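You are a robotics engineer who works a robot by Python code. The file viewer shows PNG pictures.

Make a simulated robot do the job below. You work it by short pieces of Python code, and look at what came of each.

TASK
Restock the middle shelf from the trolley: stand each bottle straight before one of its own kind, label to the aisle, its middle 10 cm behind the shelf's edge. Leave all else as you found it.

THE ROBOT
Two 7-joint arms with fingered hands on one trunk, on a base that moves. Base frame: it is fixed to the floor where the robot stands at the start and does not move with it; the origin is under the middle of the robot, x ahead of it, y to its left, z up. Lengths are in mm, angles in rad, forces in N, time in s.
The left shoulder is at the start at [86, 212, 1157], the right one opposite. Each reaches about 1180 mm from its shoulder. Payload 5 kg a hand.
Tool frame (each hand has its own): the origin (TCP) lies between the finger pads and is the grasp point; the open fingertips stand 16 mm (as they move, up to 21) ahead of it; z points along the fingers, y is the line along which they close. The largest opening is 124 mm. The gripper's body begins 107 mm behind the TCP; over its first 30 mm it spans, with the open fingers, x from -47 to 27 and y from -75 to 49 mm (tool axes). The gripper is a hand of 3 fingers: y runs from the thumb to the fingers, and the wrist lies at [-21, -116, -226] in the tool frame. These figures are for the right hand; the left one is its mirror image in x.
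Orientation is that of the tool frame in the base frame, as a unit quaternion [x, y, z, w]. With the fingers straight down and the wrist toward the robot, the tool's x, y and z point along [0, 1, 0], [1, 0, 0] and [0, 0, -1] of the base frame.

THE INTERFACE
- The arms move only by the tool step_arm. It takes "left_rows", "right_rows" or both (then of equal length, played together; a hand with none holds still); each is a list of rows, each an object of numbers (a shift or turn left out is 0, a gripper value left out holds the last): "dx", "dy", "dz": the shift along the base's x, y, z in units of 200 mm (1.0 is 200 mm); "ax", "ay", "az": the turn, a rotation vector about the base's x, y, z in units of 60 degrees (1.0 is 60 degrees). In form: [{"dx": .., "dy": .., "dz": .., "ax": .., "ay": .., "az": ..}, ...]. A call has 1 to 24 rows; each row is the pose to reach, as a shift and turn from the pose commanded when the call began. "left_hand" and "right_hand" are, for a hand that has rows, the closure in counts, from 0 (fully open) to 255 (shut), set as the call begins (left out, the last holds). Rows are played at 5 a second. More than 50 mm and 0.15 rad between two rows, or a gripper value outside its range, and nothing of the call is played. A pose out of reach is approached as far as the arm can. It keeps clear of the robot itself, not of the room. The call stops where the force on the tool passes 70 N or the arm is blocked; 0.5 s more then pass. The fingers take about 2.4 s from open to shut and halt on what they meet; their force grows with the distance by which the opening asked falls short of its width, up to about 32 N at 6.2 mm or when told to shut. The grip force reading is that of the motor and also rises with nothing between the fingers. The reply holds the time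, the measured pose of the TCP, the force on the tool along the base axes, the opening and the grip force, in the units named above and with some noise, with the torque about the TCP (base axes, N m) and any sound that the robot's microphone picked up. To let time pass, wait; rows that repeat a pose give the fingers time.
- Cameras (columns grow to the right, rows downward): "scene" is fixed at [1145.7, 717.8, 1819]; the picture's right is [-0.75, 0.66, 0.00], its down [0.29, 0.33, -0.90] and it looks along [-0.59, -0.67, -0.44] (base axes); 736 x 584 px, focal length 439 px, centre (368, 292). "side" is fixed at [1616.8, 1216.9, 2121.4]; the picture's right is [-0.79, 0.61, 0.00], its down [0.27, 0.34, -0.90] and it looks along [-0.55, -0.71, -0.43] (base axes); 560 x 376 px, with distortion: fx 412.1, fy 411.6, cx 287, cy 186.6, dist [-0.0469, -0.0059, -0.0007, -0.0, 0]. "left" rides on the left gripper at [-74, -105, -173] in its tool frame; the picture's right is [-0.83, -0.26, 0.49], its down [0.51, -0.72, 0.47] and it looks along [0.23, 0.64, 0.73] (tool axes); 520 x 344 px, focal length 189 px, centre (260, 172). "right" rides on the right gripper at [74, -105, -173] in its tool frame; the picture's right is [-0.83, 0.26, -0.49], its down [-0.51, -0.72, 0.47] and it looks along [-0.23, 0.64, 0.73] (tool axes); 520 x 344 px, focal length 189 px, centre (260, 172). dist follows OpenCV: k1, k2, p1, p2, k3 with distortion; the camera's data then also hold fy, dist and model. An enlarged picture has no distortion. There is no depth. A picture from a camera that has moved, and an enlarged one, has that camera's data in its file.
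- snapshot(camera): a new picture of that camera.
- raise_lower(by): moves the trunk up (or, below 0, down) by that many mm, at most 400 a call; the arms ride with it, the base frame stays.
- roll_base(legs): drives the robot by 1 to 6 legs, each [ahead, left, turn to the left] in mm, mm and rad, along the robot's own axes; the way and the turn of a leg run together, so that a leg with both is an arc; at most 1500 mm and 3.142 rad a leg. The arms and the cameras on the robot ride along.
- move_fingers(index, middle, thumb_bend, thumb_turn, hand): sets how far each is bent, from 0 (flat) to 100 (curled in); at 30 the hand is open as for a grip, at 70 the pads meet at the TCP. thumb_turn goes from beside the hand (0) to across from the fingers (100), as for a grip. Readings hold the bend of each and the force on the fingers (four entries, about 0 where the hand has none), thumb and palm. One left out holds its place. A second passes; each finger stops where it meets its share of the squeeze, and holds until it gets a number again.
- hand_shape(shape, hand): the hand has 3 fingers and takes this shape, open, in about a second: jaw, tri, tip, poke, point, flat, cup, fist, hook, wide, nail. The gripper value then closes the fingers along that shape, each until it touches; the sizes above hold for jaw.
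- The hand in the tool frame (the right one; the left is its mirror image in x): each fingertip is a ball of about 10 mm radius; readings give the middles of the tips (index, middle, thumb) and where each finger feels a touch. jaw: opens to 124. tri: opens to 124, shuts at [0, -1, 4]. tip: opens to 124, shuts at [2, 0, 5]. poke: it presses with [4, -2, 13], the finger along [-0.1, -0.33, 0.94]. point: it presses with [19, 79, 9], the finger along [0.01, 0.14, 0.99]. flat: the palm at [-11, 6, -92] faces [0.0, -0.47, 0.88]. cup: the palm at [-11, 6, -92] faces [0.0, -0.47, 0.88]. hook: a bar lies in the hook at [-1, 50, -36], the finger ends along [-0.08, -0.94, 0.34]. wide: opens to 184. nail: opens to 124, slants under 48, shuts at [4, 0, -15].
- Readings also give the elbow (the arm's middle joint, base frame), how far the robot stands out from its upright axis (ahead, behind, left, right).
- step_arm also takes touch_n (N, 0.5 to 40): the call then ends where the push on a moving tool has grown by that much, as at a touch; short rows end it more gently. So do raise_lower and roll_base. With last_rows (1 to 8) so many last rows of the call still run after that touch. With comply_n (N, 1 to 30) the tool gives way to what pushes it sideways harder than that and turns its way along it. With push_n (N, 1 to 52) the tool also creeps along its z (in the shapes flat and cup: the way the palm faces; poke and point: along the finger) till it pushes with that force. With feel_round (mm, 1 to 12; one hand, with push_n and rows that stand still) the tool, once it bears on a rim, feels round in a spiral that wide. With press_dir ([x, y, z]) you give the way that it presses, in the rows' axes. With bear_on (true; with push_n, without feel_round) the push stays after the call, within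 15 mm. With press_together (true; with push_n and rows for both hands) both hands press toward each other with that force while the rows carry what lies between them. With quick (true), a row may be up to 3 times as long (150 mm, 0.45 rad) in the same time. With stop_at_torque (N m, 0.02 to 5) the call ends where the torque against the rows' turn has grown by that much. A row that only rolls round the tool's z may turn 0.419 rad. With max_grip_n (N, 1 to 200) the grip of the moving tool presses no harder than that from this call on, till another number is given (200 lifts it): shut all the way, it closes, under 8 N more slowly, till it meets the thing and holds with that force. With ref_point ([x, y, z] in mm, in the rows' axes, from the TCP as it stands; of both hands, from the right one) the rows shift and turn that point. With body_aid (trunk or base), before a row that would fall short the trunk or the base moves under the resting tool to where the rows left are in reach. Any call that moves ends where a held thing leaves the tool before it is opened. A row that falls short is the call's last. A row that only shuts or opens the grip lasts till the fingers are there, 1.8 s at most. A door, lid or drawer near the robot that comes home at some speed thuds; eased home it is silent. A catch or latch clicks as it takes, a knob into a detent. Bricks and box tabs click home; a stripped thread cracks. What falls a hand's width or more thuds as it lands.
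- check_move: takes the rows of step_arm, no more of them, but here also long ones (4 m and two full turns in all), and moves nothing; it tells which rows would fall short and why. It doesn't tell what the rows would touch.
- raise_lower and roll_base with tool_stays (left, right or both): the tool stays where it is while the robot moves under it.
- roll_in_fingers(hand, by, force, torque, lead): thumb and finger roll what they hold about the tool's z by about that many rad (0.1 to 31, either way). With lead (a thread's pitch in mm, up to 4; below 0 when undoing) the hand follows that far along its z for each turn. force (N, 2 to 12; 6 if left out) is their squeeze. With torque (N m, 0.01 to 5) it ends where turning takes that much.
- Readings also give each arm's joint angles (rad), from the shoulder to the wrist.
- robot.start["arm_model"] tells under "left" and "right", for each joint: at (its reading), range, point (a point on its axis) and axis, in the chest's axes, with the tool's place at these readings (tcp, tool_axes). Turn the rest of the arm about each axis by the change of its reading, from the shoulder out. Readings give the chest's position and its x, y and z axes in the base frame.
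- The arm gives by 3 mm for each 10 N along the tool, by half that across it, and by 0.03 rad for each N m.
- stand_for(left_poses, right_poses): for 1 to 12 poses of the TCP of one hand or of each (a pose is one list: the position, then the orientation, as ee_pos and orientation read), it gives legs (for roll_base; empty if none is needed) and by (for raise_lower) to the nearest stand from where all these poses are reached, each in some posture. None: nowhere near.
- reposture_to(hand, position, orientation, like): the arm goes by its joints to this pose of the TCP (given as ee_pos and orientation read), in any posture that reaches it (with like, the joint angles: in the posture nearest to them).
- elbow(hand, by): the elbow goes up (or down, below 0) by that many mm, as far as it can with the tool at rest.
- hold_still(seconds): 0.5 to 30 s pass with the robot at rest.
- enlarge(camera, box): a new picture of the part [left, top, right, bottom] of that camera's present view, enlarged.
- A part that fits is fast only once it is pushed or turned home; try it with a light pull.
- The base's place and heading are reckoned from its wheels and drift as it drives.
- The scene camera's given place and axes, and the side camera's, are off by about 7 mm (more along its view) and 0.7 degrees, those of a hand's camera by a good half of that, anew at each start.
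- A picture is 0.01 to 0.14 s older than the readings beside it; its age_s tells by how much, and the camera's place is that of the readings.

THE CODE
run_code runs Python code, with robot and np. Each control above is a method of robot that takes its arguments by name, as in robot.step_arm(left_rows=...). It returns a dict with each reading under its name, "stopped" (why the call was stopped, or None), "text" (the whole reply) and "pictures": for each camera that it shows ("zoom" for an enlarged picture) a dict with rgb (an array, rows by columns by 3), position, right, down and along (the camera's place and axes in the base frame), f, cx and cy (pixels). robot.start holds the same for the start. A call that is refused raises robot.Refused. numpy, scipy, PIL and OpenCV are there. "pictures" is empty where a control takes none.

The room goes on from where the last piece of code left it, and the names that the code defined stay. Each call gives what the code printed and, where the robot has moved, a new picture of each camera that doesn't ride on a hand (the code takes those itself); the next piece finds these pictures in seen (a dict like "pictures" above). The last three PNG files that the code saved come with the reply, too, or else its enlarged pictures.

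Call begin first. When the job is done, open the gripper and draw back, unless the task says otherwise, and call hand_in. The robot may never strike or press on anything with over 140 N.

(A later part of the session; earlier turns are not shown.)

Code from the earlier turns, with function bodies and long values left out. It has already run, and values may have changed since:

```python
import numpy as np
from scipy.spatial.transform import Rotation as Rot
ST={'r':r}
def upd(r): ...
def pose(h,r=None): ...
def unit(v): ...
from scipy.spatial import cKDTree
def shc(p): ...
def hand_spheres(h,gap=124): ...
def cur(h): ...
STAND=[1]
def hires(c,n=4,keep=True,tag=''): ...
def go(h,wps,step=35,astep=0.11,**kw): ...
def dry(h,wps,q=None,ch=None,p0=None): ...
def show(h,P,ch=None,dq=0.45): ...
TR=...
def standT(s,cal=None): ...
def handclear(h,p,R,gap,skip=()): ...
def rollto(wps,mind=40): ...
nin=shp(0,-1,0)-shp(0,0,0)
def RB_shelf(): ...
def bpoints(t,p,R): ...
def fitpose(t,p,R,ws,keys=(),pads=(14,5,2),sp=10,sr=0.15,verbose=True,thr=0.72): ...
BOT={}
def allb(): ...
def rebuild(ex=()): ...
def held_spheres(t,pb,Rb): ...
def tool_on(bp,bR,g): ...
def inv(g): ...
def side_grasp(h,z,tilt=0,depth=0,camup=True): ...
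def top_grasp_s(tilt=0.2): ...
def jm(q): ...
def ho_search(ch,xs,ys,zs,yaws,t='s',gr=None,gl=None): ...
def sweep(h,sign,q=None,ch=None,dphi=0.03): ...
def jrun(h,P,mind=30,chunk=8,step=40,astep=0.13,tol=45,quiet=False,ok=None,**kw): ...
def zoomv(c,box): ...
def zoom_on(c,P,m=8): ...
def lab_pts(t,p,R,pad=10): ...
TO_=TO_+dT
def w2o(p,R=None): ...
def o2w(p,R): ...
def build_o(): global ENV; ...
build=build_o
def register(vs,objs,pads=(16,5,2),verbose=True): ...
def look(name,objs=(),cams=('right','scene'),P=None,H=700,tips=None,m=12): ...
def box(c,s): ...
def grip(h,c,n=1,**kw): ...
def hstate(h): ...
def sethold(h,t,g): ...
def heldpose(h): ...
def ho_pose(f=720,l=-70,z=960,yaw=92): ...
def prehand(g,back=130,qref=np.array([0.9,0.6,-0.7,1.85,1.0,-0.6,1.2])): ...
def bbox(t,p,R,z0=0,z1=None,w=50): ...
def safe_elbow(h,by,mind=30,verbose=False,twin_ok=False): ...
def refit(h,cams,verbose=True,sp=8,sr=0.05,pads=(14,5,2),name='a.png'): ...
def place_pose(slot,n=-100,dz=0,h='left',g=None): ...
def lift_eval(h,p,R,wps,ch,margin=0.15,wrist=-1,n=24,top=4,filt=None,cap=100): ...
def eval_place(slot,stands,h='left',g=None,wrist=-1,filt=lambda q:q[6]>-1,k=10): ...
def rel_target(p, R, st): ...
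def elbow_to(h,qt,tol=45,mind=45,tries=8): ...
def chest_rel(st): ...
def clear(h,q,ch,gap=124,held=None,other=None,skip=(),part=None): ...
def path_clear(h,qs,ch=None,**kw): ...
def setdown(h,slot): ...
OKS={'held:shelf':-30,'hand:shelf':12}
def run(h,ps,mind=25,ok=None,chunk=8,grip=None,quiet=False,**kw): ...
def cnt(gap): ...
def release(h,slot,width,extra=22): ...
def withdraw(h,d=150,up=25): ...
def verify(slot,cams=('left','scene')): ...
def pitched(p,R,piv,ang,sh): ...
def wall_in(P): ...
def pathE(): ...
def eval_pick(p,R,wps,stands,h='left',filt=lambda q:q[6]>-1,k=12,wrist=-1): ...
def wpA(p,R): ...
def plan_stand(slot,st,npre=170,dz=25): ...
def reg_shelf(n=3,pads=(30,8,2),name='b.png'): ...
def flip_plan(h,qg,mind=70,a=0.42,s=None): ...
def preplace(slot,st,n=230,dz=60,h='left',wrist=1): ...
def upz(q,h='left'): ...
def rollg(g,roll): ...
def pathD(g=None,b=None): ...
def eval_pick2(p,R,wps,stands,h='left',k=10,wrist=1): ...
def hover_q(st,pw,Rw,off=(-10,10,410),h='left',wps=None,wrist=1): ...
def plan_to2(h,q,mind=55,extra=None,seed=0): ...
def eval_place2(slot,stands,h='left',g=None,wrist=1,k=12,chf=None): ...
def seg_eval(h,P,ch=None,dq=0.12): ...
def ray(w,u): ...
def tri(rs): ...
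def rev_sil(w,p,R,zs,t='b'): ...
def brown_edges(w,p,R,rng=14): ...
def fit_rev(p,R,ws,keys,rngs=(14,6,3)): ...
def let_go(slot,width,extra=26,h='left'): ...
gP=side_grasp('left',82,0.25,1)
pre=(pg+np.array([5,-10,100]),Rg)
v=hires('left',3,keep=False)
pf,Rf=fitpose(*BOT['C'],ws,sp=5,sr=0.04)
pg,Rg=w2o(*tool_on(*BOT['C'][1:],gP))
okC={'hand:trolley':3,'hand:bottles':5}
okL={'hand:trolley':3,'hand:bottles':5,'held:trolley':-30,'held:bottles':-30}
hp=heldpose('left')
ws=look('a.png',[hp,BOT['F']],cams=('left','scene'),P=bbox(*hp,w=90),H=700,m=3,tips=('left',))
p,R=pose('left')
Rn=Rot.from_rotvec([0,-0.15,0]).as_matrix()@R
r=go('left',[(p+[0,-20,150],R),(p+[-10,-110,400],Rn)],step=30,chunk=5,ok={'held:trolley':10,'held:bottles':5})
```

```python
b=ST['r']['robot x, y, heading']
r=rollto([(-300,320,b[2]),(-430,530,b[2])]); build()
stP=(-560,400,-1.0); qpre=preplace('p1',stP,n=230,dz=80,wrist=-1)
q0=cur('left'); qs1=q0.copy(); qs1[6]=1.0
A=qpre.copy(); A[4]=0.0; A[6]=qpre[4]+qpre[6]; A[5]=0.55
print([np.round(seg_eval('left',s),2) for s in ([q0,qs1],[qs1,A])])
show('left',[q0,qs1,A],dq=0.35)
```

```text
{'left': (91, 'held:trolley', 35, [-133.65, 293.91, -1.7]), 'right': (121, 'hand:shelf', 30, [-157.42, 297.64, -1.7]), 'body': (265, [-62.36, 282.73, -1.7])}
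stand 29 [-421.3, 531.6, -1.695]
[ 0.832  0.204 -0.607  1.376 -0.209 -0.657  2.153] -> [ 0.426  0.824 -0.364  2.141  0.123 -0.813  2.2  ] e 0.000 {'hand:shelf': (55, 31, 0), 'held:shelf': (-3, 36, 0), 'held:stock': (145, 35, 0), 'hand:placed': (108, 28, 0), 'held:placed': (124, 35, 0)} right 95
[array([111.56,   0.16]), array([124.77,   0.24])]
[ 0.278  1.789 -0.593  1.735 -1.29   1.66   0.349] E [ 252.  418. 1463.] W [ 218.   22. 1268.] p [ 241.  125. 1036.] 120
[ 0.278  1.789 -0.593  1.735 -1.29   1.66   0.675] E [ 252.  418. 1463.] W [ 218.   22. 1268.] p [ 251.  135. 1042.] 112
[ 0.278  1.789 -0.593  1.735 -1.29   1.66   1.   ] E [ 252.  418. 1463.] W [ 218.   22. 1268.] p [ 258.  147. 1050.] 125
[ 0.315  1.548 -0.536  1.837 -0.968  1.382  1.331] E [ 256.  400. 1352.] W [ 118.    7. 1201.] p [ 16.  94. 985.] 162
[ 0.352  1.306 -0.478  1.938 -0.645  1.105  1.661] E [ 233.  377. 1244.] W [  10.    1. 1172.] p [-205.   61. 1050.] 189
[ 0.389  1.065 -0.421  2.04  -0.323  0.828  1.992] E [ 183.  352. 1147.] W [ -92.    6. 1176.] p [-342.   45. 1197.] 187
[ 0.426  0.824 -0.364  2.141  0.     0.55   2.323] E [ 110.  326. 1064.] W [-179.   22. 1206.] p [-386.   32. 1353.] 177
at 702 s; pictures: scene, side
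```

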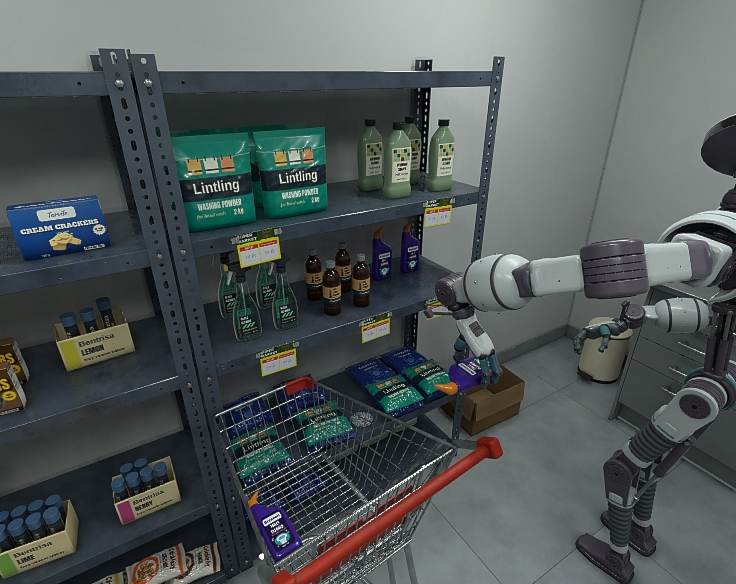

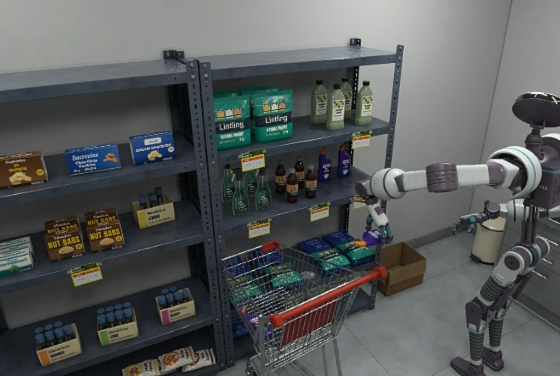

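```python
r=jrun('left',[q0,qs1,A],mind=45,chunk=7,quiet=True); hstate('left')
b=ST['r']['robot x, y, heading']
r=rollto([(b[0],b[1],-1.0)]); build()
q0=cur('left'); B=q0.copy(); B[5]=-0.55
e1,e2=seg_eval('left',[q0,B]),seg_eval('left',[B,qpre]); print(e1,e2); assert min(e1[0],e2[0])>80
r=jrun('left',[q0,B],mind=60,chunk=12)
r=jrun('left',[cur('left'),qpre],mind=50,chunk=6); hstate('left')
b=ST['r']['robot x, y, heading']
r=rollto([(-555,400,b[2])]); build()
reg_shelf()
hp=heldpose('left'); print(shc(hp[1]),RB_shelf().T@hp[2])
ws=look('a.png',[hp],cams=('left','scene'),P=bbox(*hp,w=70),H=700,m=3)
```

```text
left gap 80.7 grasp 31.7 ff [19.1, 11.4, 0.0, 0.0, 34.2, 0.0] tips [[-7.6, 48.7, 5.0], [15.0, 50.5, 4.5], [1.2, -53.2, 3.2]] touch [[-7.8, 42.3, 4.8], [15.1, 42.3, 4.6], [0.8, -45.8, 3.6]] F [0.2, 0.0, -4.4] T [-0.01, -0.05, 0.01] stopped None
{'left': (185, 'hand:shelf', 34, [-421.3, 531.6, -1.63]), 'right': (127, 'furn', 7, [-421.3, 531.6, -1.63]), 'body': (479, [-421.3, 531.6, -1.0])}
stand 30 [-418.0, 533.1, -0.999]
(np.float64(236.2445308875719), np.float64(0.6250614406051144)) (np.float64(248.33855152636636), np.float64(0.9783821635371261))
  10/10 elbow 4->4 (None) dq 0.00
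t 716.2 stopped None base [-418.0, 533.1, -0.999] chest [-426.6, 541.1, 1377.1] pitch 4.3
  left p [118.4, 45.4, 1221.2] q [0.627, 0.386, -0.534, 0.416] F [0.8, -0.4, -5.2] T [0.0, -0.02, -0.03] gap 78.9 ff [20.8, 10.8, 0.1, 0.0, 32.1, 0.1]
     j [0.442, 0.845, -0.389, 2.143, 0.049, -0.548, 2.276] elbow [121.7, 720.3, 1069.3]
  >> left_touch: [[-6.2, 42.5, 5.9], [16.0, 42.6, 5.0], [0.4, -44.4, 3.5]]
  3/3 elbow 21->21 (None) dq 0.06
t 717.2 stopped None base [-418.0, 533.1, -0.999] chest [-426.9, 541.1, 1377.3] pitch 4.3
  left p [164.5, 58.0, 1167.1] q [0.615, 0.499, -0.475, 0.385] F [0.8, 0.2, -5.6] T [-0.03, 0.03, 0.04] gap 79.0 ff [20.3, 12.1, 0.0, 0.0, 32.4, 0.1]
     j [0.443, 0.871, -0.407, 2.138, 0.096, -0.796, 2.265] elbow [128.3, 725.0, 1080.3]
  >> left_touch: [[-8.9, 42.9, 5.3], [16.7, 42.7, 5.0], [0.4, -44.8, 3.3]]
left gap 79.0 grasp 31.9 ff [20.3, 12.1, 0.0, 0.0, 32.4, 0.1] tips [[-8.3, 49.8, 4.9], [16.3, 50.2, 4.6], [0.4, -51.5, 4.3]] touch [[-8.9, 42.9, 5.3], [16.7, 42.7, 5.0], [0.4, -44.8, 3.3]] F [0.8, 0.2, -5.6] T [-0.03, 0.03, 0.04] stopped None
{'left': (215, 'held:shelf', 43, [-555.0, 400.0, -1.0]), 'right': (101, 'furn', 7, [-555.0, 400.0, -1.0]), 'body': (359, [-555.0, 400.0, -1.0])}
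stand 31 [-552.4, 399.5, -0.996]
stand 31 [-11.838 -11.976  40.403] dz 0.5 shift at objects [0.4 8.4 0. ] [(38, 0.67), (65, 0.5), (279, 0.38), (279, 0.25), (115, 0.56), (112, 0.78)]
[-635.963  250.444 1086.151] [[ 1.    -0.004  0.005]
 [ 0.004  1.    -0.001]
 [-0.005  0.001  1.   ]]
at 720 s; pictures: scene, side, b.png, a.png
```

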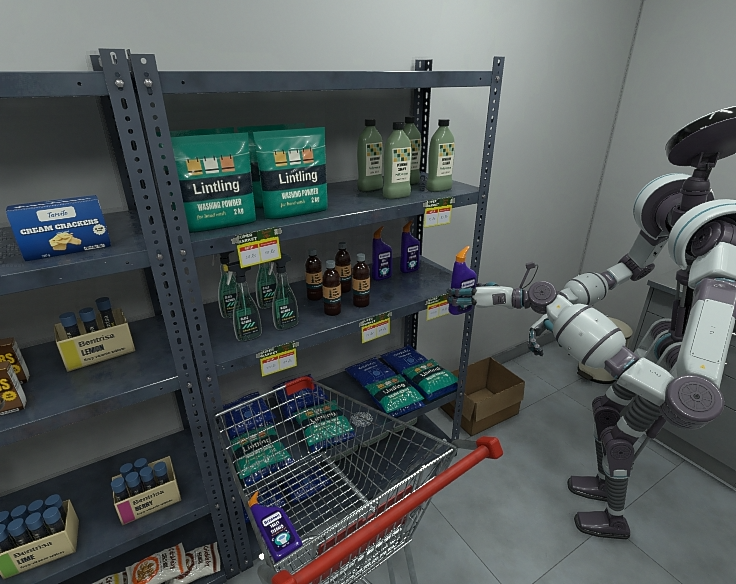

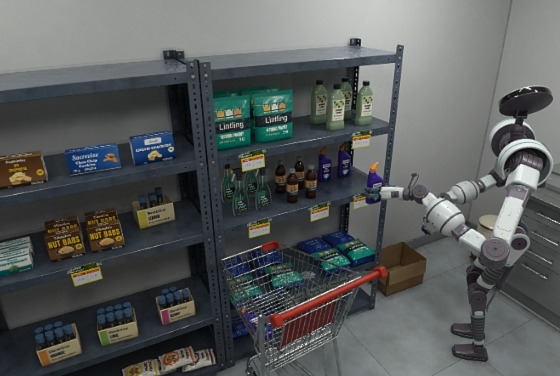

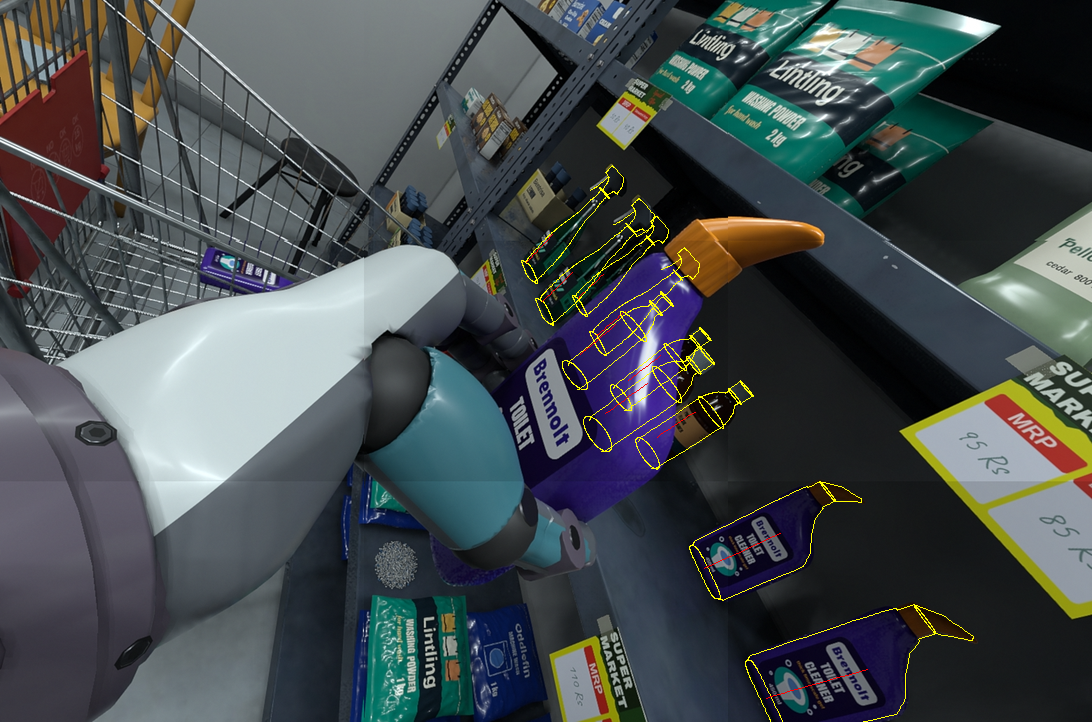

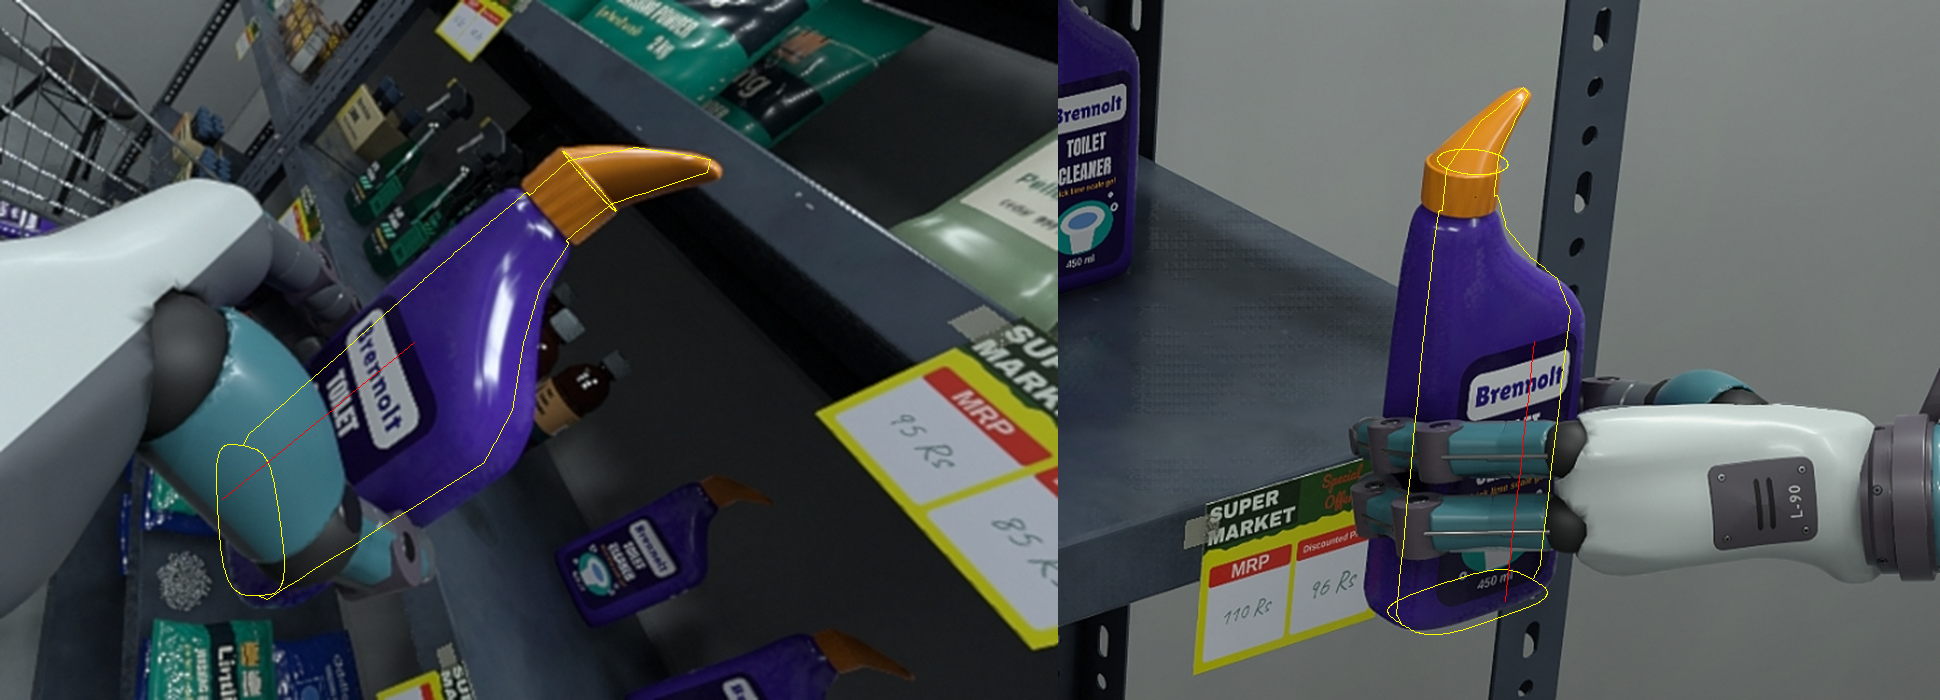

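```python
pB=w2o(*place_pose('p1',55,14)); pC=w2o(*place_pose('p1',-100,10))
dry('left',[pB,pC])
r=go('left',[pB],step=25,chunk=5,ok=OKS)
reg_shelf(pads=(8,2))
pf,Rf=refit('left',('left','scene'),sp=3,sr=0.03)
hp=heldpose('left'); print(shc(hp[1]),RB_shelf().T@hp[2])
ws=look('a.png',[hp],cams=('left','scene'),P=bbox(*hp,w=70),H=700,m=3)
```

```text
err 0.000 q [ 0.875  0.202 -0.662  1.359 -0.218 -0.681  2.205] E [-125.  265. 1043.] {'hand:shelf': (62, 31, 10), 'held:shelf': (3, 36, 10), 'hand:stock': (122, 27, 10), 'held:stock': (111, 36, 10), 'hand:placed': (102, 28, 10), 'held:placed': (121, 35, 10)}
pred err 0.000 q [ 0.677  0.472 -0.606  1.76  -0.106 -0.772  2.196] E [ -69.  408. 1015.] {'hand:shelf': (82, 31, 8), 'held:shelf': (37, 35, 8)}
t 722.5 stopped None base [-552.7, 399.1, -0.996] chest [-559.8, 411.0, 1378.3] pitch 4.3
  left p [-23.1, -259.9, 1101.7] q [0.616, 0.498, -0.477, 0.381] F [-0.2, 0.3, -5.1] T [-0.02, -0.02, -0.04] gap 79.0 ff [20.0, 12.0, 0.1, 0.0, 32.1, 0.1]
     j [0.672, 0.468, -0.6, 1.761, -0.105, -0.773, 2.187] elbow [-73.2, 407.4, 1017.7]
  >> left_touch: [[-7.7, 43.1, 4.9], [16.1, 43.8, 5.5], [1.2, -45.1, 3.9]]
stand 31 [ -9.247 -11.945  39.117] dz -0.3 shift at objects [ 1.5 -0.9  0. ] [(279, 0.42), (268, 0.25), (131, 0.99), (53, 0.22)]
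p base [  -9.5 -251.5 1020.5] up [0.002 0.022 1.   ] front [ 0.172  0.985 -0.022] n [(117, 0.15), (132, 0.14)] keys []
change [-1.7 -1.9 -1.6] [-1.4  0.2  0.1]
[-648.633   50.02  1020.457] [[ 1.     0.001  0.002]
 [-0.001  1.    -0.022]
 [-0.002  0.022  1.   ]]
at 723 s; pictures: scene, side, b.png, a.png
```

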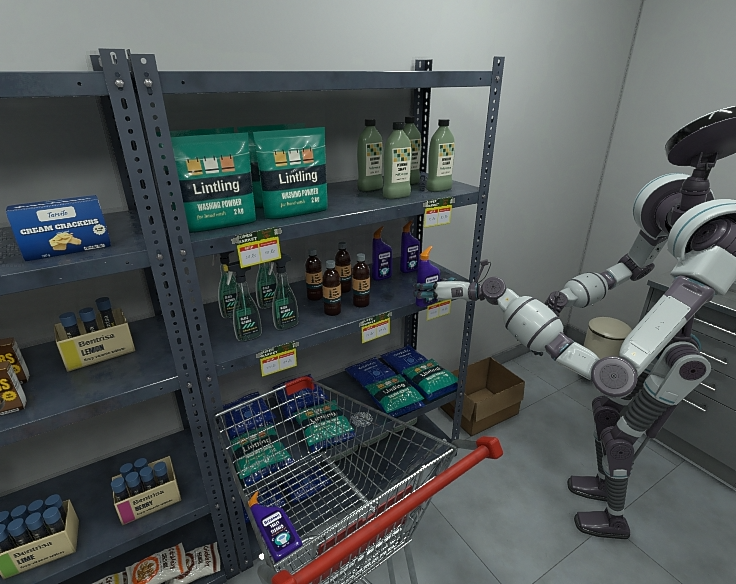

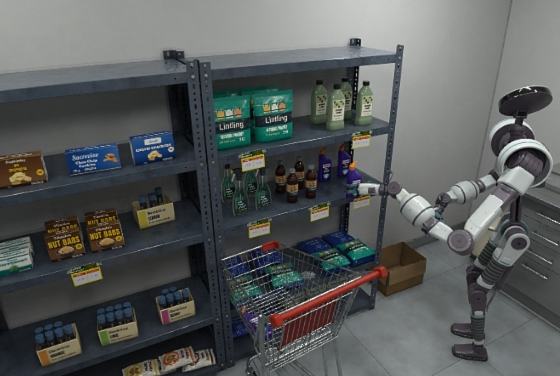

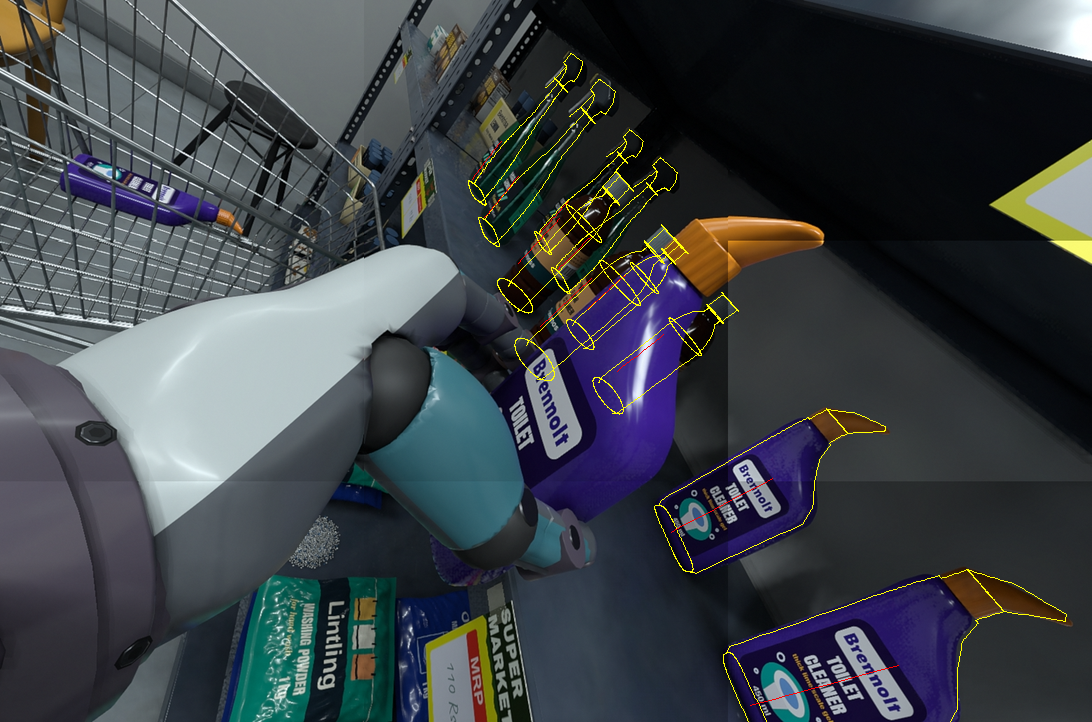

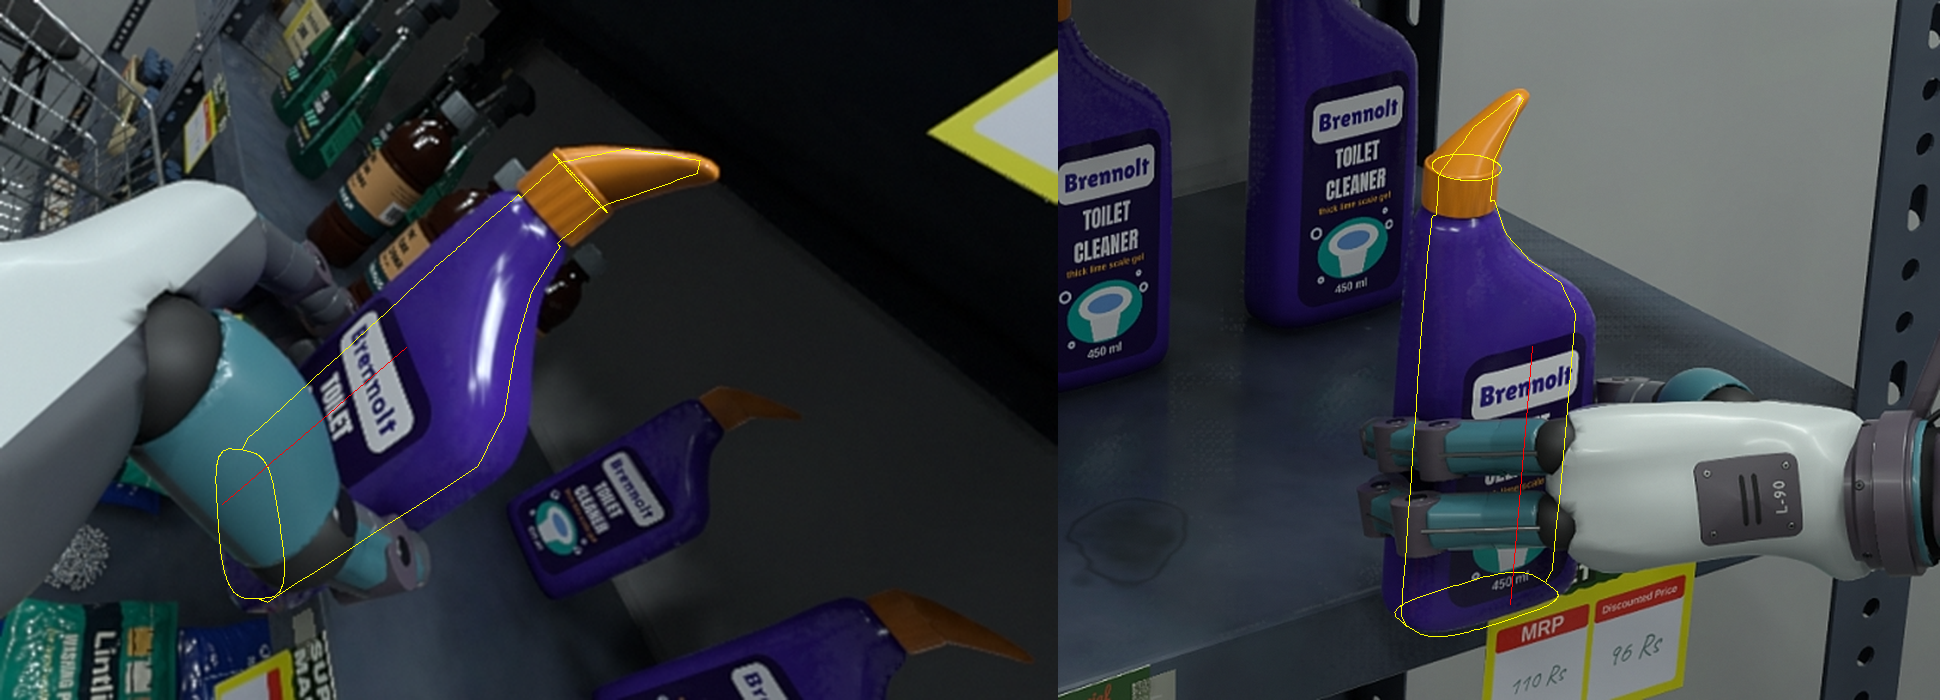

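```python
t,p,R=heldpose('left'); c=p+R[:,2]*80; R2=Rot.from_rotvec(np.cross(R[:,2],[0,0,1])*0.6).as_matrix()@R
sethold('left','p',tool_on(*inv(o2w(*pose('left'))),(c-R2[:,2]*80+[0.5,0.5,0.5],R2)))
pC=w2o(*place_pose('p1',-100,11))
r=go('left',[pC],step=12,ok=OKS,touch_n=3); assert not r['stopped']
r=setdown('left','p1')
p,R=pose('left')
if r['left_mean force'][2]<-1.8:
    r=go('left',[(p+[0,0,-1.0],R)],step=0.5,ok=OKS,quiet=True,touch_n=4)
    r=upd(robot.hold_still(seconds=0.6)); print(r['left_mean force'])
hp=heldpose('left')
ws=look('a.png',[hp],cams=('left','scene'),P=bbox(*hp,w=70),H=700,m=3)
```

```text
pred err 0.001 q [ 0.873  0.209 -0.662  1.374 -0.203 -0.697  2.187] E [-123.  266. 1044.] {'hand:shelf': (64, 31, 8), 'held:shelf': (4, 35, 3), 'hand:stock': (124, 27, 12), 'held:stock': (111, 35, 12), 'hand:placed': (102, 28, 12), 'held:placed': (121, 35, 12)}
t 731.0 stopped None base [-552.7, 399.1, -0.996] chest [-560.1, 409.2, 1378.2] pitch 4.3
  left p [-53.8, -409.5, 1101.9] q [0.618, 0.5, -0.475, 0.377] F [-0.1, 0.7, -4.4] T [0.03, -0.01, 0.01] gap 79.0 ff [20.1, 12.0, 0.0, 0.1, 32.0, 0.0]
     j [0.881, 0.215, -0.668, 1.375, -0.195, -0.702, 2.194] elbow [-124.1, 262.9, 1044.3]
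  >> left_touch: [[-8.3, 43.1, 5.0], [16.1, 43.2, 4.3], [0.9, -46.2, 4.4]]
TOUCH at [-55.8, -409.3, 1090.3] F [-0.1, -1.5, -1.1] stopped in row 9 (le of 14 rows left 0
mean force [0.22, -0.91, -1.12] T [0.01, -0.05, 0.0] bottle [-649.3 -101.1 1009.5] up [ 0.003 -0.     1.   ]
at 735 s; pictures: scene, side, a.png
```

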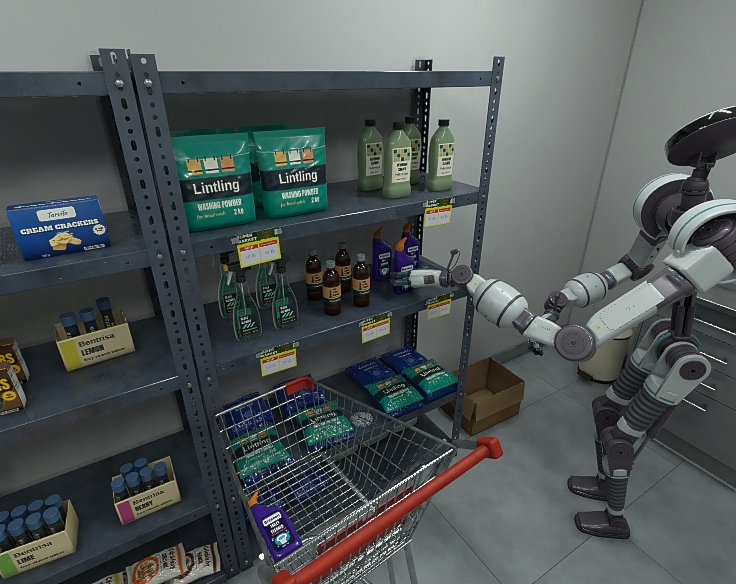

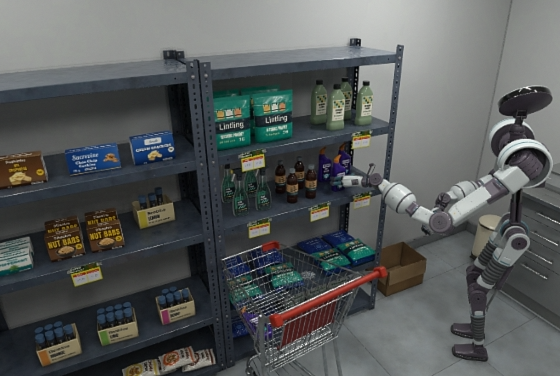

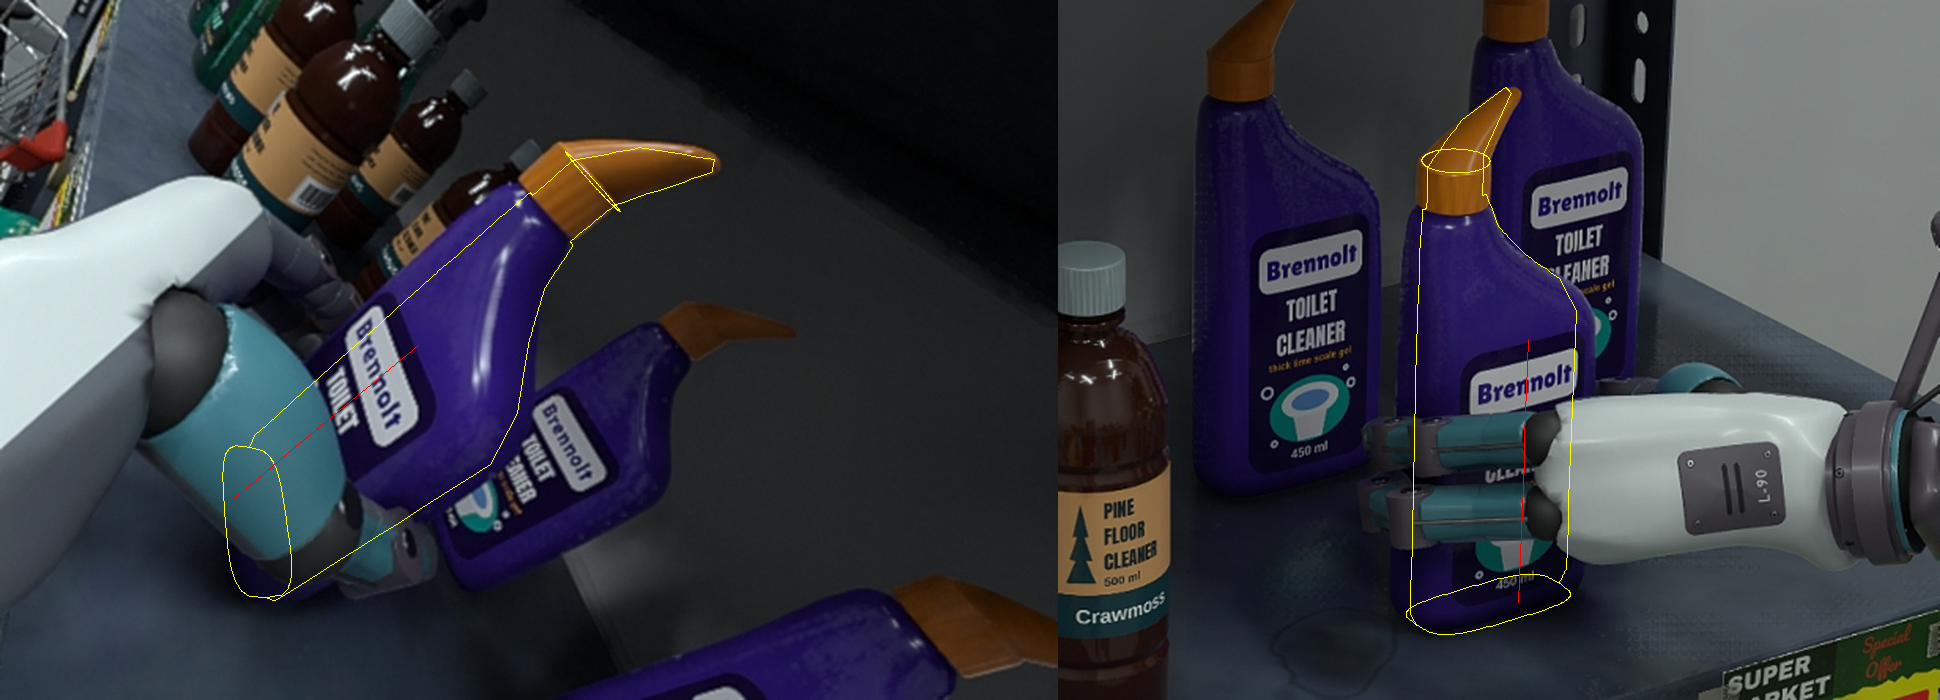

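```python
let_go('p1',86,26)
```

```text
left gap 81.3 grasp 13.9 ff [13.7, 6.8, 0.1, 0.0, 19.7, 0.0] tips [[-8.3, 49.5, 4.5], [15.1, 49.8, 5.2], [0.6, -53.5, 4.5]] touch [[-7.8, 42.9, 5.3], [14.7, 42.5, 5.1], [-0.3, -44.8, 4.6]] F [0.6, -1.5, -0.1] T [0.02, 0.02, 0.02] stopped None
left gap 111.0 grasp 0.1 ff [0.1, 0.0, 0.0, 0.0, 0.1, 0.0] tips [[-9.3, 66.5, 5.3], [15.7, 65.7, 5.0], [-0.5, -66.5, 3.3]] touch None F [-1.1, 0.5, -0.3] T [0.01, -0.02, 0.0] stopped None
pred err 0.000 q [ 0.668  0.503 -0.589  1.811 -0.063 -0.803  2.169] E [ -62.  420. 1020.] {'hand:shelf': (59, 31, 0), 'hand:placed': (103, 27, 0)}
t 743.6 stopped None base [-552.7, 399.1, -0.996] chest [-559.8, 410.6, 1377.4] pitch 4.3
  left p [-20.0, -243.6, 1117.4] q [0.617, 0.501, -0.474, 0.379] F [-0.4, -0.4, 0.6] T [0.04, 0.01, -0.01] gap 111.0 ff [0.0, 0.0, 0.1, 0.0, 0.0, 0.0]
     j [0.665, 0.501, -0.585, 1.817, -0.065, -0.81, 2.164] elbow [-62.7, 419.6, 1018.3]
p base [ -34.4 -399.6 1008.9] up [-0. -0.  1.] front [0.176 0.984 0.   ] n [(279, 0.27), (279, 0.15)] keys []
p1 lateral 0.1 depth 100.3 base z 1008.9 tilt 0.0 yaw -0.3
at 744 s; pictures: scene, side, a.png
```

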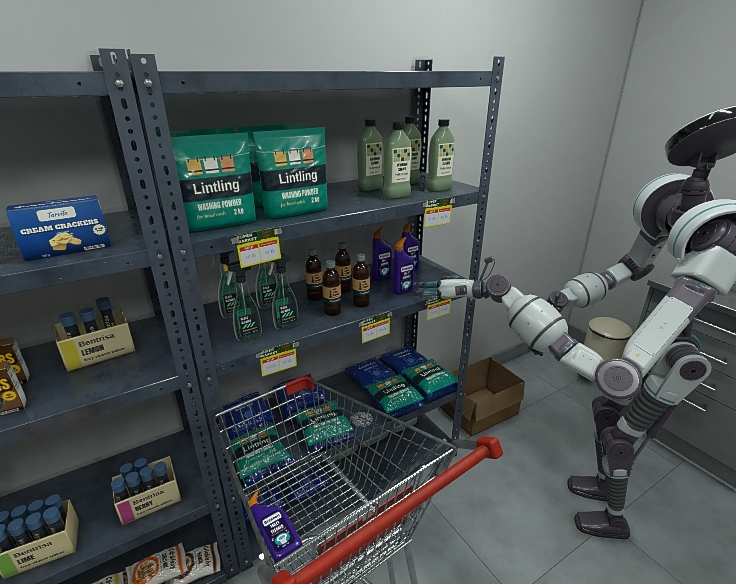

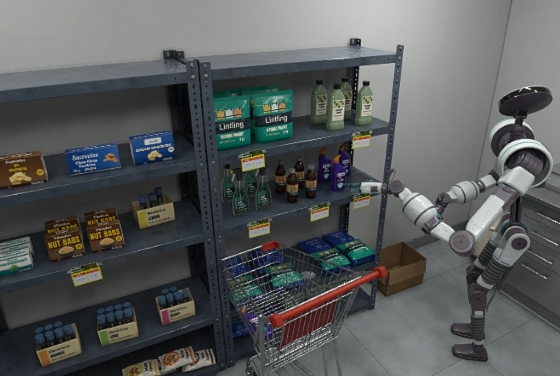

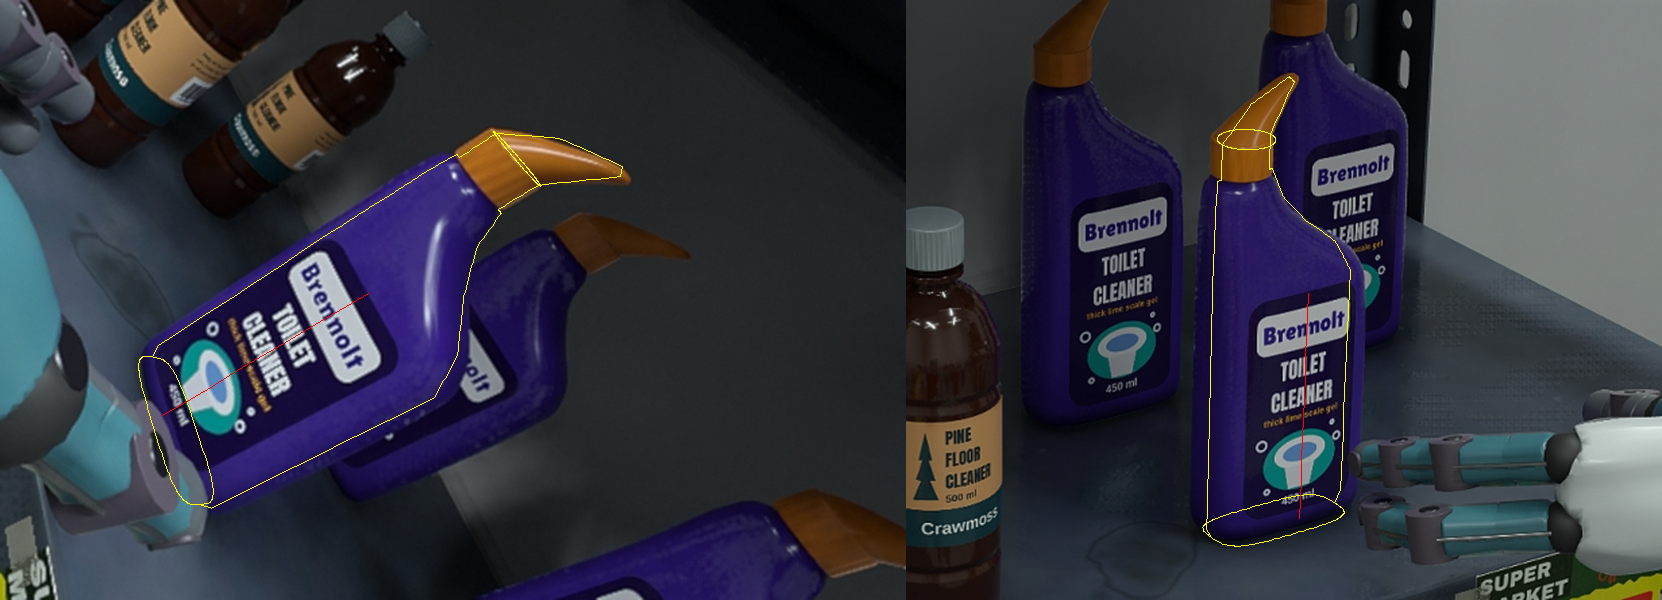

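```python
p,R=pose('left'); Q,t=standT(STAND[0]); o=-Q.T@nin
r=go('left',[(p+o*160+[0,0,60],R)],step=30,chunk=4,mind=40)
rebuild(ex=('F',))
for roll in (0,-0.15,-0.3):
    g=rollg(gP,roll)
    print('p2 roll',roll,[round(handclear('left',*w2o(*place_pose('p2',n,dz,g=g)),gap)) for n,dz,gap in ((-100,0,110),(-50,3,110),(0,10,110),(50,20,110))],[round(handclear('left',*w2o(*place_pose('p2',n,dz,g=g)),gap,skip=('placed','stock'))) for n,dz,gap in ((-100,20,110),(-50,20,110),(0,20,110),(50,20,110))])
tF,pF,RF=BOT['F']; print(wall_in(bpoints(*BOT['F'])))
for dx in (0,-20,-40,-70,-100):
    pw,Rw=tool_on(pF+[dx,0,0],RF,gP); print(dx,round(handclear('left',*w2o(pw,Rw),100)))
pw,Rw=tool_on(pF+[-70,0,0],RF,gP); pg,Rg=w2o(pw,Rw)
for wr in (1,-1):
    print('wrist',wr); eval_pick2(pg,Rg,[(pg+[0,0,280],Rg)],[(x,y,th) for x in (-100,0,90) for y in (150,250,350) for th in (-0.4,-0.8,-1.2,-1.6)],wrist=wr,k=6)
```

```text
pred err 0.000 q [ 0.486  0.822 -0.417  2.153  0.116 -0.865  2.216] E [  -6.  570. 1069.] {'hand:shelf': (128, 31, 0)}
t 745.9 stopped None base [-552.7, 399.1, -0.996] chest [-560.2, 410.5, 1377.9] pitch 4.3
  left p [14.5, -88.8, 1175.6] q [0.617, 0.501, -0.474, 0.379] F [0.6, -0.3, -0.1] T [0.0, 0.0, -0.03] gap 111.0 ff [0.0, 0.0, 0.0, 0.0, 0.0, 0.0]
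     j [0.489, 0.831, -0.426, 2.149, 0.115, -0.859, 2.227] elbow [-5.4, 570.8, 1070.1]
p2 roll 0 [23, 37, 40, 56] [23, 37, 40, 56]
p2 roll -0.15 [25, 42, 40, 62] [45, 45, 40, 62]
p2 roll -0.3 [23, 38, 43, 70] [58, 48, 43, 70]
[ 51.   1. 156. 247.]
0 -12
-20 -6
-40 8
-70 8
-100 7
wrist 1
(90, 350, -1.6) 120 229 92 0.46 [ 1.045  1.    -1.898  1.298 -2.403  1.111 -0.849] [ 1.385  1.385 -1.797  1.848 -2.33   1.503 -1.054] [ 678.  105. 1189.]
(90, 250, -1.6) 113 162 97 0.37 [ 1.106  1.098 -2.113  1.507 -2.487  1.09  -0.633] [ 1.484  1.55  -1.987  2.052 -2.408  1.487 -0.974] [ 706.   32. 1220.]
(90, 250, -1.2) 118 115 92 0.4 [ 1.225  0.714 -2.118  1.32  -2.465  1.133 -0.884] [ 1.634  1.024 -2.075  1.869 -2.336  1.478 -1.051] [ 678.  117. 1181.]
(0, 350, -1.6) 207 229 73 0.47 [ 0.955  1.039 -1.771  1.137 -2.389  0.994 -1.018] [ 1.264  1.446 -1.661  1.708 -2.333  1.383 -1.213] [ 599.  130. 1183.]
(0, 250, -1.6) 201 139 86 0.38 [ 0.985  1.165 -1.952  1.361 -2.483  0.969 -0.8  ] [ 1.306  1.618 -1.798  1.907 -2.398  1.343 -1.129] [ 632.   67. 1219.]
(0, 250, -1.2) 208 98 73 0.42 [ 1.188  0.758 -2.041  1.156 -2.445  1.008 -1.049] [ 1.591  1.095 -1.999  1.723 -2.351  1.373 -1.229] [ 597.  138. 1176.]
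wrist -1
(90, 250, -1.6) 113 162 98 0.46 [ 0.86   1.139 -1.76   1.507  0.579 -1.162  2.397] [ 1.121  1.552 -1.619  2.052  0.73  -1.492  2.162] [ 716.   75. 1196.]
(90, 350, -1.6) 120 229 92 0.5 [ 1.045  1.    -1.898  1.298  0.739 -1.111  2.293] [ 1.385  1.385 -1.797  1.848  0.812 -1.503  2.088] [ 678.  105. 1189.]
(90, 250, -1.2) 118 115 92 0.45 [ 1.225  0.714 -2.118  1.32   0.677 -1.133  2.258] [ 1.634  1.024 -2.075  1.869  0.806 -1.478  2.09 ] [ 678.  117. 1181.]
(0, 250, -1.6) 201 139 86 0.61 [ 0.985  1.165 -1.952  1.361  0.658 -0.969  2.342] [ 1.306  1.618 -1.798  1.907  0.744 -1.343  2.012] [ 632.   67. 1219.]
(0, 350, -1.6) 207 229 73 0.62 [ 0.955  1.039 -1.771  1.137  0.753 -0.994  2.124] [ 1.264  1.446 -1.661  1.708  0.808 -1.383  1.929] [ 599.  130. 1183.]
(0, 250, -1.2) 208 98 73 0.52 [ 1.188  0.758 -2.041  1.156  0.696 -1.008  2.092] [ 1.591  1.095 -1.999  1.723  0.791 -1.373  1.912] [ 597.  138. 1176.]
at 746 s; pictures: scene, side
```

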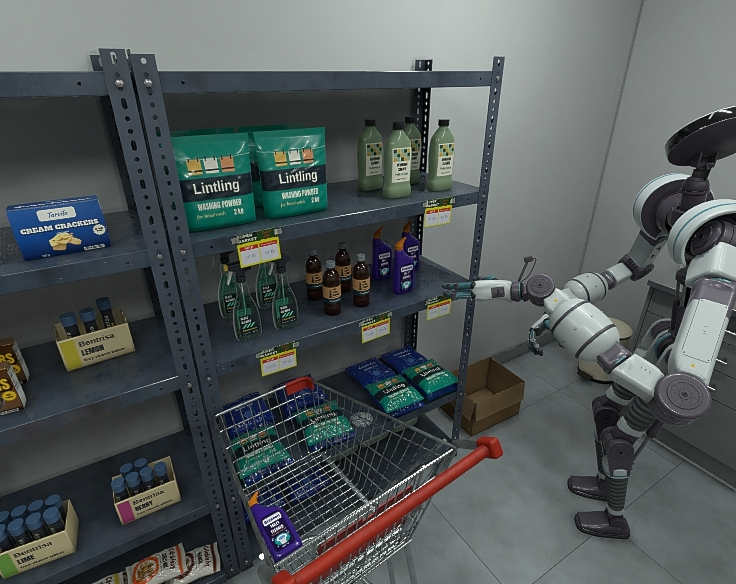

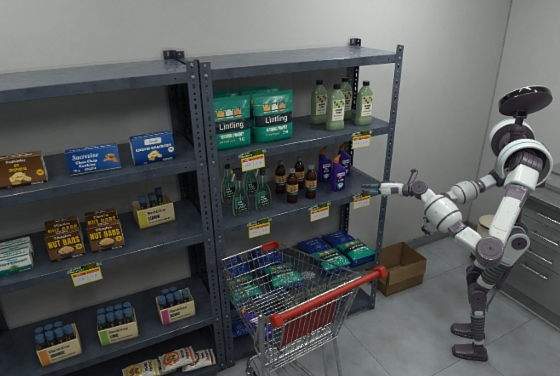

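```python
def wall_d(P,i=1):
    a,b,c=TR['flo'][i],TR['flo'][(i+1)%4],(TR['rim'][i]+TR['rim'][(i+1)%4])/2; n=unit(np.cross(b-a,c-a)); n*=np.sign(n@(TO_+[0,-200,700]-a)); return (P-a)@n
Fp=cKDTree(bpoints(*BOT['F']))
def hook_pose(zb,roll,gap,xb,tilt=0.25,yaw=0.0):
    g=rollg(side_grasp('left',zb,tilt,0),roll); p,R=tool_on(pF,RF,g); R=Rot.from_rotvec(-RF[:,1]*yaw).as_matrix()@R
    tips=np.array([[-8.5,gap/2+9,5],[16,gap/2+9,5]]); mid=tips.mean(0)
    for hgt in np.arange(45,5,-0.25):
        c=pF+RF@np.array([xb,-hgt,zb]); p=c-R@mid
        if (Fp.query(tips@R.T+p)[0]-10).min()<0: break
    return p,R,hgt
for zb in (70,85):
  for roll in (0.15,0.25):
   for tilt in (0.25,0.05):
    for xb in (-35,-38):
        p,R,hgt=hook_pose(zb,roll,104,xb,tilt); H=hand_spheres('left',104); A=H[:,:3]@R.T+p
        d=wall_d(A)-H[:,3]; th=A[8]
        print(zb,roll,tilt,xb,'h %.1f'%hgt,'wall',d[[13,14,15,17,18,19]].round(),'thumb in F frame',(RF.T@(th-pF)).round(),'handclear',round(handclear('left',*w2o(p,R),104)), 'thumb-F',(Fp.query(A[8:13])[0]-H[8:13,3]).round())
```

```text
70 0.15 0.25 -35 h 30.2 wall [ 7.  6. 18. 10.  9. 22.] thumb in F frame [ 87. -13.  74.] handclear 6 thumb-F [ 34.  41.  53.  79. 100.]
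70 0.15 0.25 -38 h 29.2 wall [ 4.  2. 15.  7.  6. 19.] thumb in F frame [ 84. -12.  74.] handclear 3 thumb-F [31. 38. 50. 77. 98.]
70 0.15 0.05 -35 h 28.0 wall [ 7.  6. 20.  9.  9. 22.] thumb in F frame [ 87. -11.  74.] handclear 7 thumb-F [ 34.  41.  54.  80. 101.]
70 0.15 0.05 -38 h 26.8 wall [ 4.  3. 17.  6.  6. 19.] thumb in F frame [ 84. -10.  74.] handclear 4 thumb-F [31. 38. 51. 77. 98.]
70 0.25 0.25 -35 h 30.0 wall [ 6.  8. 22. 11. 12. 26.] thumb in F frame [84. -1. 74.] handclear 7 thumb-F [31. 37. 47. 73. 93.]
70 0.25 0.25 -38 h 29.0 wall [ 3.  5. 19.  7.  9. 23.] thumb in F frame [81.  0. 74.] handclear 4 thumb-F [28. 34. 44. 70. 91.]
70 0.25 0.05 -35 h 28.0 wall [ 7.  9. 24. 10. 11. 27.] thumb in F frame [85.  1. 74.] handclear 7 thumb-F [31. 37. 48. 74. 94.]
70 0.25 0.05 -38 h 26.8 wall [ 4.  6. 21.  6.  8. 23.] thumb in F frame [82.  2. 74.] handclear 4 thumb-F [28. 34. 45. 71. 91.]
85 0.15 0.25 -35 h 30.2 wall [ 6.  4. 17.  9.  8. 20.] thumb in F frame [ 87. -13.  89.] handclear 5 thumb-F [ 34.  41.  53.  79. 100.]
85 0.15 0.25 -38 h 29.2 wall [ 2.  1. 14.  6.  5. 17.] thumb in F frame [ 84. -12.  89.] handclear 2 thumb-F [31. 38. 50. 77. 98.]
85 0.15 0.05 -35 h 28.0 wall [ 6.  5. 18.  8.  8. 21.] thumb in F frame [ 87. -11.  89.] handclear 6 thumb-F [ 34.  41.  54.  80. 101.]
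85 0.15 0.05 -38 h 26.8 wall [ 3.  2. 15.  5.  4. 18.] thumb in F frame [ 84. -10.  89.] handclear 3 thumb-F [31. 38. 51. 77. 98.]
85 0.25 0.25 -35 h 30.0 wall [ 5.  6. 21.  9. 11. 25.] thumb in F frame [84. -1. 89.] handclear 6 thumb-F [31. 37. 47. 73. 93.]
85 0.25 0.25 -38 h 29.0 wall [ 2.  3. 18.  6.  7. 22.] thumb in F frame [81.  0. 89.] handclear 2 thumb-F [28. 34. 44. 70. 91.]
85 0.25 0.05 -35 h 28.0 wall [ 6.  8. 23.  8. 10. 25.] thumb in F frame [85.  1. 89.] handclear 6 thumb-F [31. 37. 48. 74. 94.]
85 0.25 0.05 -38 h 26.8 wall [ 3.  5. 20.  5.  7. 22.] thumb in F frame [82.  2. 89.] handclear 3 thumb-F [28. 34. 45. 71. 91.]
at 746 s; pictures: none, as the robot has not moved
```

```python
ph,Rh,hgt=hook_pose(80,0.2,104,-35,0.02); print(ph,hgt)
pw,Rw=tool_on(pF+[-70,5,0],RF,gP)
wpF=[w2o(ph+[-70,5,0],Rh),w2o(pw,Rw),w2o(pw+[0,0,280],Rw)]
eval_pick2(*w2o(ph,Rh),wpF,[(x,y,th) for x in (20,60,100) for y in (190,240,290) for th in (-1.4,-1.6,-1.8)],wrist=-1,k=8)
```

```text
[759.207 -97.587 623.55 ] 27.75
(20, 290, -1.8) 182 183 29 0.5 [-0.253  1.156 -0.486  1.442  0.134 -1.106  2.463] [-0.361  2.007 -0.652  1.942  0.923 -0.892  2.503] [ 655.  184. 1171.]
(60, 290, -1.8) 142 204 29 0.47 [-0.194  1.166 -0.578  1.51   0.137 -1.184  2.514] [-0.267  1.935 -0.635  2.008  0.9   -1.041  2.486] [ 694.  173. 1170.]
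(20, 290, -1.4) 183 147 32 0.43 [ 1.02   0.996 -1.887  1.302  0.311 -1.064  2.517] [ 1.411  1.297 -1.799  1.788  0.762 -1.438  1.944] [ 643.  170. 1183.]
(60, 240, -1.6) 143 143 27 0.47 [ 0.222  1.178 -1.023  1.533  0.114 -1.202  2.504] [ 0.364  1.611 -0.901  2.034  0.734 -1.411  2.151] [ 700.  177. 1166.]
(100, 290, -1.8) 103 229 32 0.42 [-0.107  1.175 -0.697  1.57   0.147 -1.26   2.568] [-0.127  1.834 -0.655  2.068  0.869 -1.21   2.455] [ 731.  158. 1169.]
(60, 290, -1.6) 140 191 27 0.47 [ 0.45   1.152 -1.228  1.454  0.189 -1.186  2.49 ] [ 0.657  1.515 -1.094  1.941  0.741 -1.478  2.059] [ 692.  182. 1164.]
(20, 240, -1.6) 183 134 27 0.51 [ 0.156  1.181 -0.925  1.467  0.112 -1.124  2.455] [ 0.264  1.653 -0.829  1.968  0.759 -1.316  2.115] [ 662.  187. 1167.]
(100, 290, -1.6) 101 203 32 0.42 [ 0.521  1.138 -1.329  1.513  0.198 -1.259  2.542] [ 0.751  1.48  -1.181  1.998  0.733 -1.551  2.115] [ 728.  168. 1163.]
at 746 s; pictures: none, as the robot has not moved
```

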